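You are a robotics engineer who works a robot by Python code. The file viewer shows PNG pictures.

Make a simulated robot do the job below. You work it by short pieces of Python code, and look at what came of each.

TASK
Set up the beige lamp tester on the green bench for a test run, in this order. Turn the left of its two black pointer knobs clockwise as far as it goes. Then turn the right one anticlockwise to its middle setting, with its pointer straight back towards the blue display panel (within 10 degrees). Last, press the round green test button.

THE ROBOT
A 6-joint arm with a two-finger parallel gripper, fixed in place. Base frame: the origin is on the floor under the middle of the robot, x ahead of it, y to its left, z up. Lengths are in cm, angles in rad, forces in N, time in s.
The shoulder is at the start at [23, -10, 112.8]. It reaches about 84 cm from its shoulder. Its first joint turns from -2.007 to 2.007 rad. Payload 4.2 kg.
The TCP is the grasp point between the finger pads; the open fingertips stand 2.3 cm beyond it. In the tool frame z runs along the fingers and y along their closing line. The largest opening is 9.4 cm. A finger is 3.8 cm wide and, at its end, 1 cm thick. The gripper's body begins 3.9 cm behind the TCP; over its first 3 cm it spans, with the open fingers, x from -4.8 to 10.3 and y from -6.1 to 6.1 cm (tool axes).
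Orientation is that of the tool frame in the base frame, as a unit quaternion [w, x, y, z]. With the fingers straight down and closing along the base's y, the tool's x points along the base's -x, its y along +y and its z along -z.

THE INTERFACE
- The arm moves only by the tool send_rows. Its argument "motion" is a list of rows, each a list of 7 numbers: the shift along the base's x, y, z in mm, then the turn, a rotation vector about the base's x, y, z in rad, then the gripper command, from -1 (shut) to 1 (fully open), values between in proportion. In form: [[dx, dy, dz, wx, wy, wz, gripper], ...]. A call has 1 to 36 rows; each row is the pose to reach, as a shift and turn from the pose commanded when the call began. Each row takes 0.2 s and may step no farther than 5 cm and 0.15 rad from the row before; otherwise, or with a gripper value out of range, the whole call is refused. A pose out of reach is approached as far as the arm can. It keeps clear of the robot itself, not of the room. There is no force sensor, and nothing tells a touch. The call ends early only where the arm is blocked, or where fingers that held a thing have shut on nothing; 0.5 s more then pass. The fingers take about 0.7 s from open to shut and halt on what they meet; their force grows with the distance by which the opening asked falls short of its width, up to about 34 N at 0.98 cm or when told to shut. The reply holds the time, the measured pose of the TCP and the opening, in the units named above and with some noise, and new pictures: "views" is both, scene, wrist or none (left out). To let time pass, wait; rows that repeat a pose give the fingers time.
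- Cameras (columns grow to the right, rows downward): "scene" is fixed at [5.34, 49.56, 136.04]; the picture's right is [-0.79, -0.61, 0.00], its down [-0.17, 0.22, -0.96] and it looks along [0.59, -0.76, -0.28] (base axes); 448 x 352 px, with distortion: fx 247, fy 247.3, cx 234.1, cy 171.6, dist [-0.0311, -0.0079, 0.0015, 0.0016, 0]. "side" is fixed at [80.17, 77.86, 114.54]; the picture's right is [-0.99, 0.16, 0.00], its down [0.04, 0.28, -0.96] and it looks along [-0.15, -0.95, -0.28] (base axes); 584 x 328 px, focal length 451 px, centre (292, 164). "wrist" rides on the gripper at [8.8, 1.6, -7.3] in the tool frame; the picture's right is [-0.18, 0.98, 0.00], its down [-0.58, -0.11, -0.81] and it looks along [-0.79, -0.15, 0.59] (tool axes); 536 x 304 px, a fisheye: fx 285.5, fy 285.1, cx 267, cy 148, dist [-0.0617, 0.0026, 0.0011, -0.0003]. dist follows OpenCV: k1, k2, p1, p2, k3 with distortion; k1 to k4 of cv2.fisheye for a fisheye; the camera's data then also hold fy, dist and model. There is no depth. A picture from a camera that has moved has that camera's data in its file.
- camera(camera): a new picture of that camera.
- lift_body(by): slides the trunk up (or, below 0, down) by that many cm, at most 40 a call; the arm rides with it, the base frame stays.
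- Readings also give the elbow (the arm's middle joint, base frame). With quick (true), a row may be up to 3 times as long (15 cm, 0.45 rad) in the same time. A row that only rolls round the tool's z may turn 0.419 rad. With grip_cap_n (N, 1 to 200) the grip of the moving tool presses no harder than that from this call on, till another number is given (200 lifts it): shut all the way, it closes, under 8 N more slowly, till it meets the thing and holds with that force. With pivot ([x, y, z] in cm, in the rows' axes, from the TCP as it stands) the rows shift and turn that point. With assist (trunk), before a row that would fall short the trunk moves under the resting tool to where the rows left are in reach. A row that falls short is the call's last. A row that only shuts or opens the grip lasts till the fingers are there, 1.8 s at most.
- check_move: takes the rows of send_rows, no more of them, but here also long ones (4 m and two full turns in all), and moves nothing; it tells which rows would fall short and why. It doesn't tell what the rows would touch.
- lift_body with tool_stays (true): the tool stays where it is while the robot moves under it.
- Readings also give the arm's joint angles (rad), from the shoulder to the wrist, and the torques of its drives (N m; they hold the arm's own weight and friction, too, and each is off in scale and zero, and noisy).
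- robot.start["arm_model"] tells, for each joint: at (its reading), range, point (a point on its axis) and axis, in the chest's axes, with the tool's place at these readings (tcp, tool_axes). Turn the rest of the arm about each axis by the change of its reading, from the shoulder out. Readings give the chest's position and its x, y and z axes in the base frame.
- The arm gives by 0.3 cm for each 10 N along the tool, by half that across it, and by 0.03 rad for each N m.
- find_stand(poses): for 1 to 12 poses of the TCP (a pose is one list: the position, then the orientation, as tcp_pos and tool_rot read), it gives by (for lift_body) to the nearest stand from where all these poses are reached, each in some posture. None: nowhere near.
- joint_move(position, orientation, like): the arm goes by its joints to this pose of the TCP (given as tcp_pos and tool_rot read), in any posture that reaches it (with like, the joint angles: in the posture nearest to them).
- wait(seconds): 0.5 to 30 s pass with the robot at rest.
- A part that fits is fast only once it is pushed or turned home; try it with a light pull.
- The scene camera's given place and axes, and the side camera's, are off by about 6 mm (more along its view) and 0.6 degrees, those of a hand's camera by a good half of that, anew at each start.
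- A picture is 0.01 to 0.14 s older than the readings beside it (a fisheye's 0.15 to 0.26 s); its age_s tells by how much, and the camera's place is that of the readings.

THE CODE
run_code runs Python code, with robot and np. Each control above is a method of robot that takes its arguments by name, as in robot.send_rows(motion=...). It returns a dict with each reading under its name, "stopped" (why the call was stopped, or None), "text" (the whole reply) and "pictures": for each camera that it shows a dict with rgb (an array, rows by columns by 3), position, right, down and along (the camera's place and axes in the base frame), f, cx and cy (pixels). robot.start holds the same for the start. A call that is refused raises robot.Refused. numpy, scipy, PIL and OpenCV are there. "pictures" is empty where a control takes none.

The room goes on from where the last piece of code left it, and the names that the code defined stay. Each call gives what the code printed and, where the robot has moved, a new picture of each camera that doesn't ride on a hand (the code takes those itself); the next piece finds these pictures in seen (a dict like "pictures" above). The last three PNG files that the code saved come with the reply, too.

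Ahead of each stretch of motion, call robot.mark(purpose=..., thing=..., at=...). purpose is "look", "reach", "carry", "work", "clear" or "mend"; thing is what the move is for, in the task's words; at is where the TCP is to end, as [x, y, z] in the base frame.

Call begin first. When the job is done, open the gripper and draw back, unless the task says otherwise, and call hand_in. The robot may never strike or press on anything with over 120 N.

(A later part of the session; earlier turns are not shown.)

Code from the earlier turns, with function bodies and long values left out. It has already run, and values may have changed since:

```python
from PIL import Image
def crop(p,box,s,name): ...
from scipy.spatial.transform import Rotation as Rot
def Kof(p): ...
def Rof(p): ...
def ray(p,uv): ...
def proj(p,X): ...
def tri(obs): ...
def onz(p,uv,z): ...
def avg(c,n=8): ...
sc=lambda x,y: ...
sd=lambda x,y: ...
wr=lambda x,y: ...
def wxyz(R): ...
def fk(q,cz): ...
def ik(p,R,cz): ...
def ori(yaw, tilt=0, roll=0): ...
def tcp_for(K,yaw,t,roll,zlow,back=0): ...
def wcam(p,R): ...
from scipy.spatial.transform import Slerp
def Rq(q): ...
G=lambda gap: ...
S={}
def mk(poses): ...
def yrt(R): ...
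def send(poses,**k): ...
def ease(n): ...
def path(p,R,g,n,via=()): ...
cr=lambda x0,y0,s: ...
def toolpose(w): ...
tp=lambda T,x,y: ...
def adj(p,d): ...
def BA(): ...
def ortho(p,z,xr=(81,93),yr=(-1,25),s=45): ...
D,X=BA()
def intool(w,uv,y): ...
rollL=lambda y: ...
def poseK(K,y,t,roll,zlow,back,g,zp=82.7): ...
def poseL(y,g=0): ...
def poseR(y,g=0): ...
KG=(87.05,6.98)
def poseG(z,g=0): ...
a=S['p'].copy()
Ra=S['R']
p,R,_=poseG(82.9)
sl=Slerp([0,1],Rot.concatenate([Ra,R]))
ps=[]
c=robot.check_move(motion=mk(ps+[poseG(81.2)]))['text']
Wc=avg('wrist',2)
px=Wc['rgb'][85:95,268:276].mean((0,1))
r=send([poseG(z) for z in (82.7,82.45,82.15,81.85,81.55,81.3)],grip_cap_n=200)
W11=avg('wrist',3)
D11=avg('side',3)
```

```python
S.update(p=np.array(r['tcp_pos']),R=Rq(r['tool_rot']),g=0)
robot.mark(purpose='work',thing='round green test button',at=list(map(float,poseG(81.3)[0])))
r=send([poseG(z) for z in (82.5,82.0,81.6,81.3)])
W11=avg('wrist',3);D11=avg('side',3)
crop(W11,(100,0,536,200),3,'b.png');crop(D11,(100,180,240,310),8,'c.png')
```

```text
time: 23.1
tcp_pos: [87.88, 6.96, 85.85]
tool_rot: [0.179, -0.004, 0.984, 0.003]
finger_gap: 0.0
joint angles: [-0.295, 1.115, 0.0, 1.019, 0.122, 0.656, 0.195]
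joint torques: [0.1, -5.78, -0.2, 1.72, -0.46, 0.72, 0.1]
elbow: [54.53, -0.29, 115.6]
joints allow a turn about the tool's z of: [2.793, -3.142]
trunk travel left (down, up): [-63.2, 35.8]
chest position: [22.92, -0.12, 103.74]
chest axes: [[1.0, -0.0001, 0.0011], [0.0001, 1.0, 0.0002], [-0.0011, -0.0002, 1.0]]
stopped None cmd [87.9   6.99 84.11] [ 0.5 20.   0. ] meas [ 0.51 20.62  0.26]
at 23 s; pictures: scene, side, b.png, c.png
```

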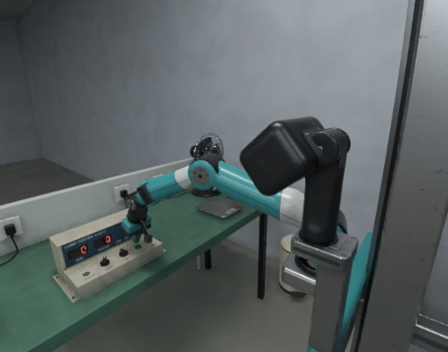

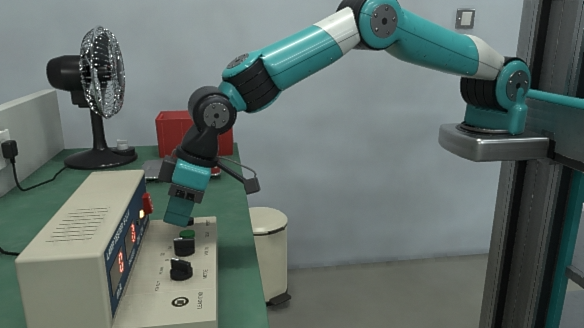

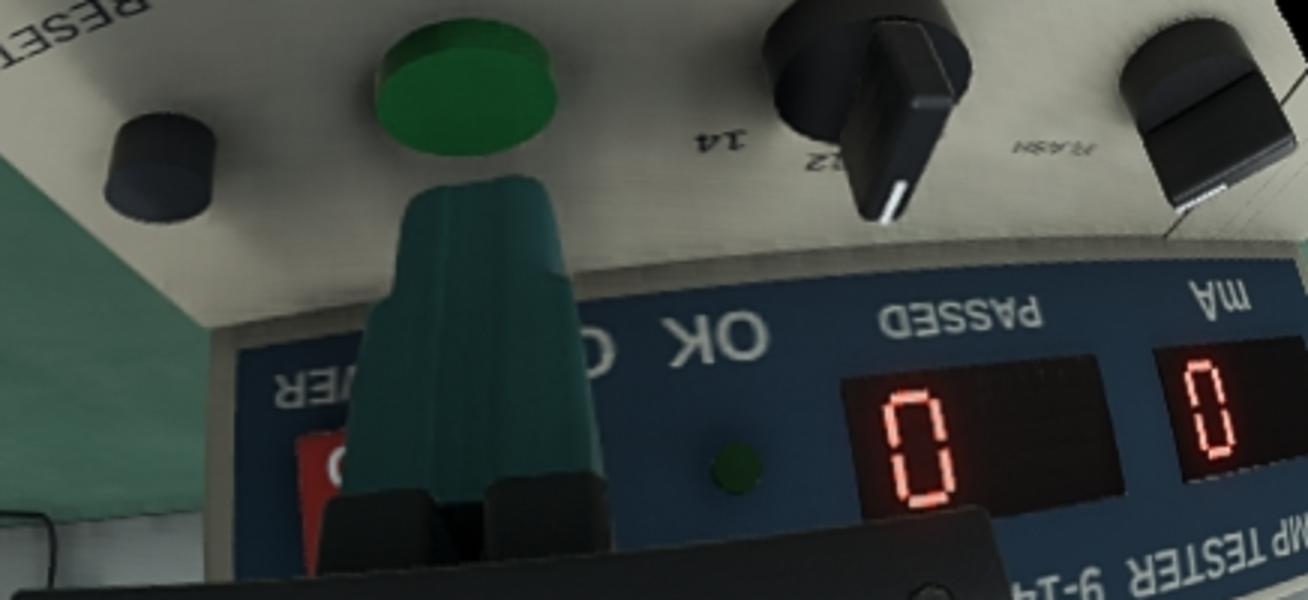

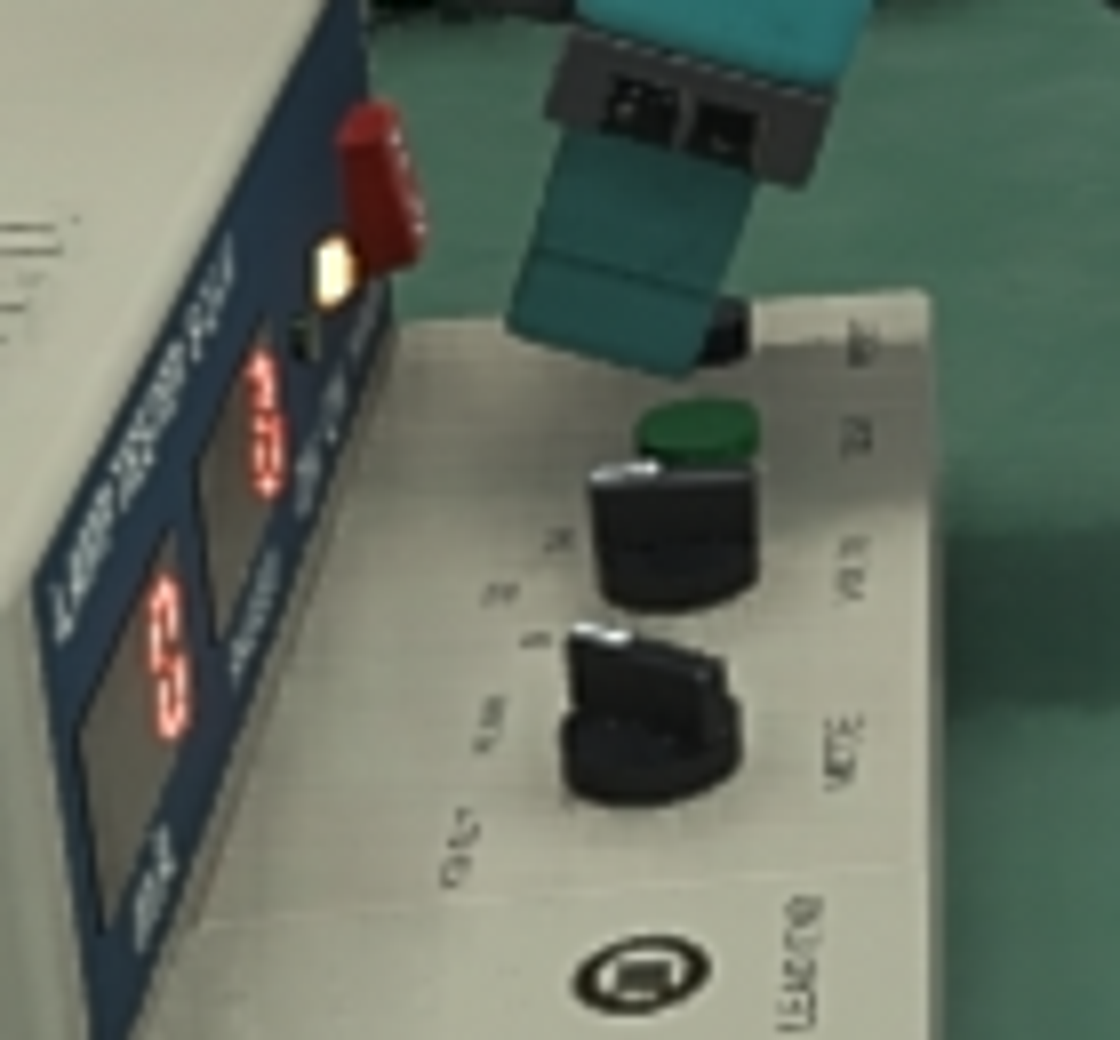

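```python
a=S['p'].copy();R=S['R']
end=np.array([78,7,97.])
robot.mark(purpose='clear',thing='round green test button',at=list(map(float,end)))
ps=[([87.9,7,85.6],R,0),([87.7,7,87.3],R,0),([87,7,89.2],R,0),([85.6,7,91.2],R,3),([83.7,7,93.1],R,6),([81.6,7,94.8],R,9.4),([79.7,7,96],R,9.4),([78.5,7,96.7],R,9.4),(end,R,9.4)]
r=send(ps)
W12=avg('wrist',4);D12=avg('side',4);C12=avg('scene',4)
crop(W12,(100,0,536,200),3,'b.png');crop(D12,(100,180,240,310),8,'c.png');crop(C12,(40,195,180,310),7,'a.png')
```

```text
time: 25.3
tcp_pos: [77.9, 7.12, 97.02]
tool_rot: [0.176, -0.004, 0.984, 0.002]
finger_gap: 9.4
joint angles: [-0.356, 0.665, 0.0, 1.536, 0.141, 0.6, 0.248]
joint torques: [-0.06, -20.31, 0.06, -7.63, 0.28, -0.26, 0.0]
elbow: [46.03, -1.52, 129.07]
joints allow a turn about the tool's z of: [2.618, -3.142]
trunk travel left (down, up): [-63.2, 35.8]
chest position: [23.02, -0.0, 103.69]
chest axes: [[1.0, 0.0, 0.0], [0.0, 1.0, 0.0], [0.0, 0.0, 1.0]]
stopped None cmd [78.  7. 97.] [ 0.5 20.   0. ] meas [ 0.49 20.28  0.14]
at 25 s; pictures: scene, side, b.png, c.png, a.png
```

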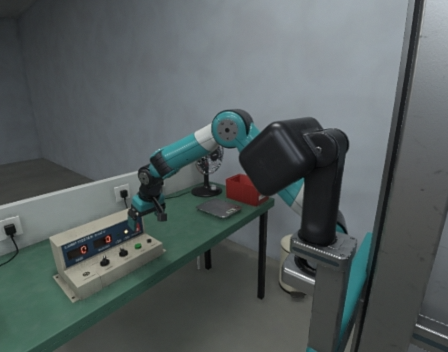

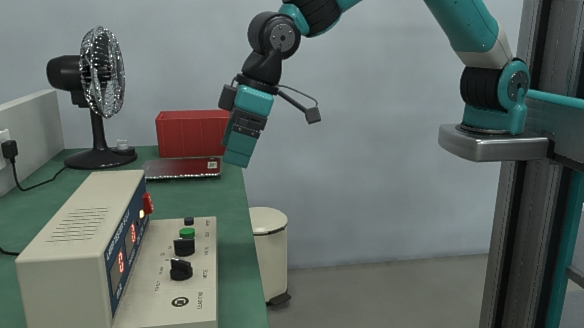

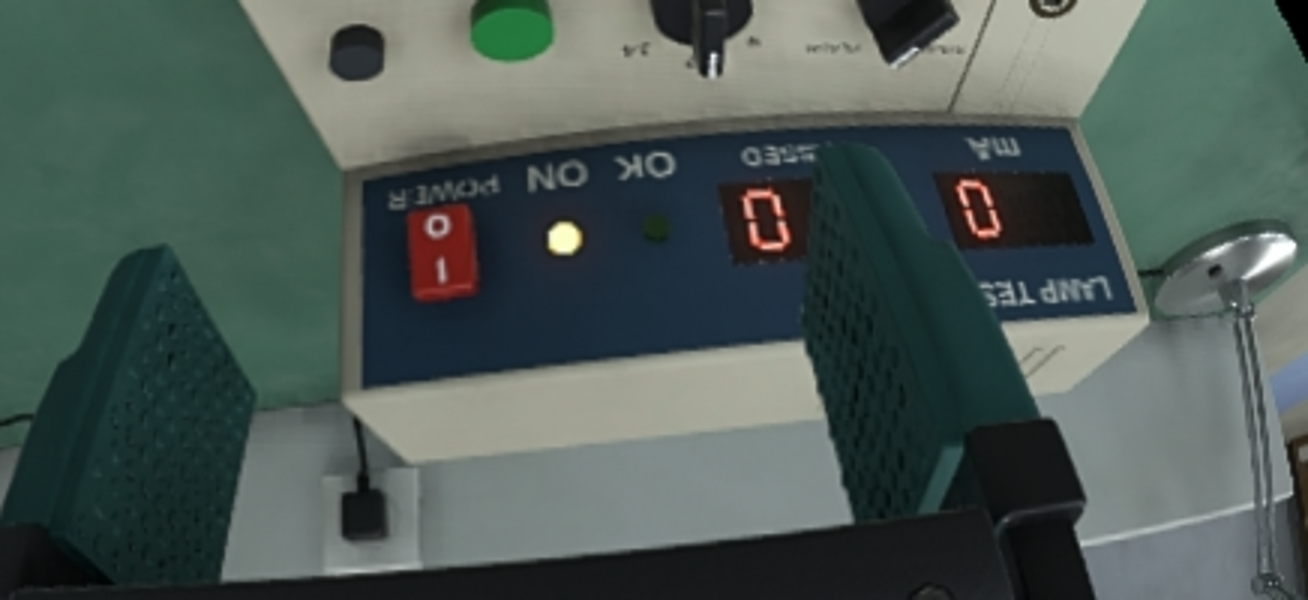

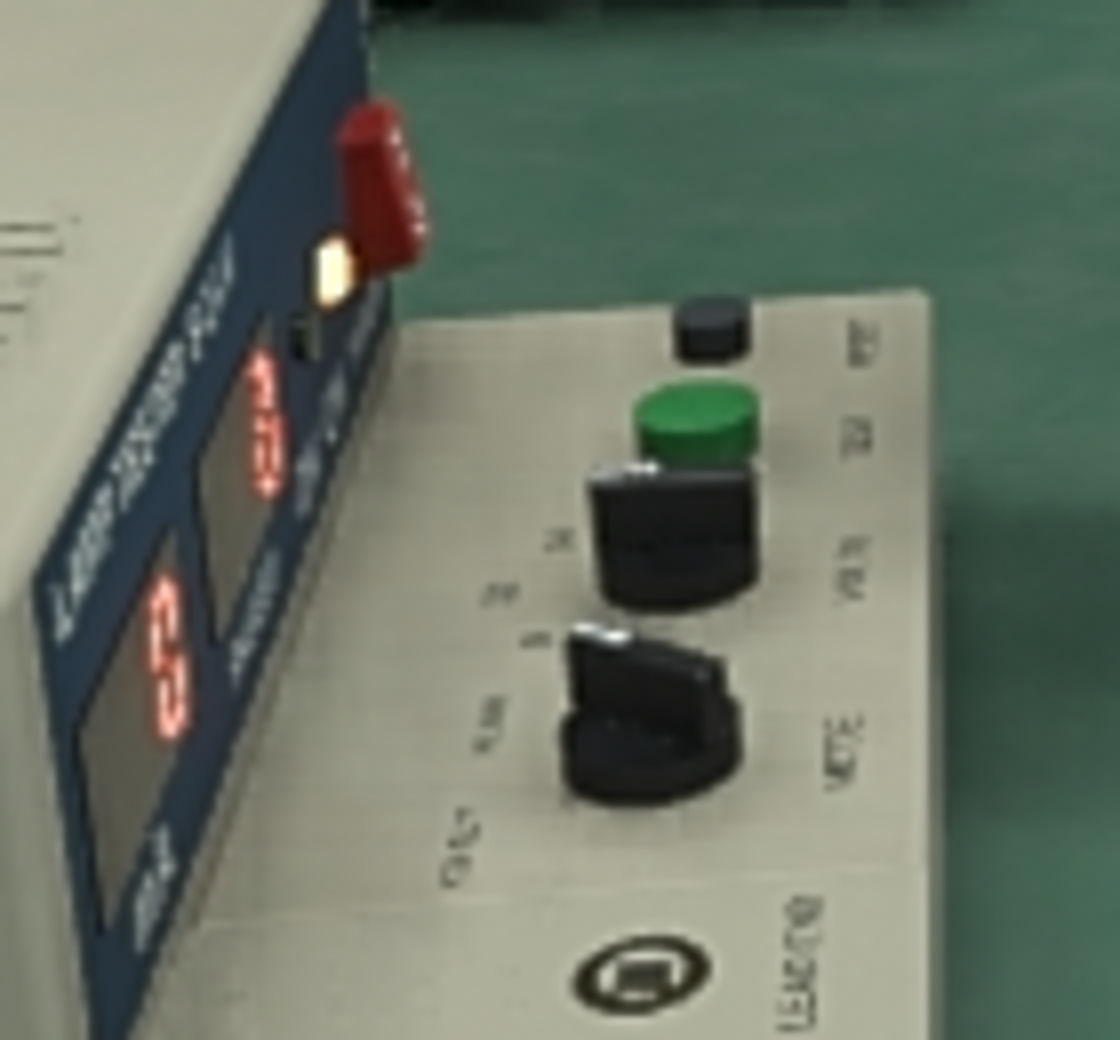

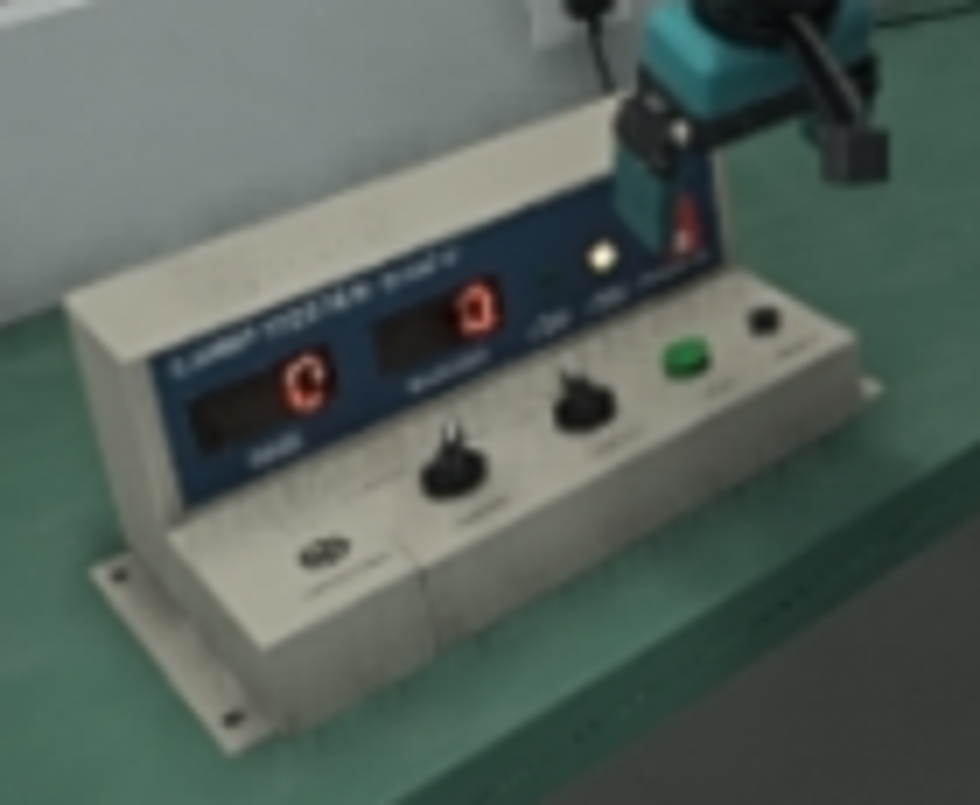

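Request:
hand_in()

```text
Handed in.
```

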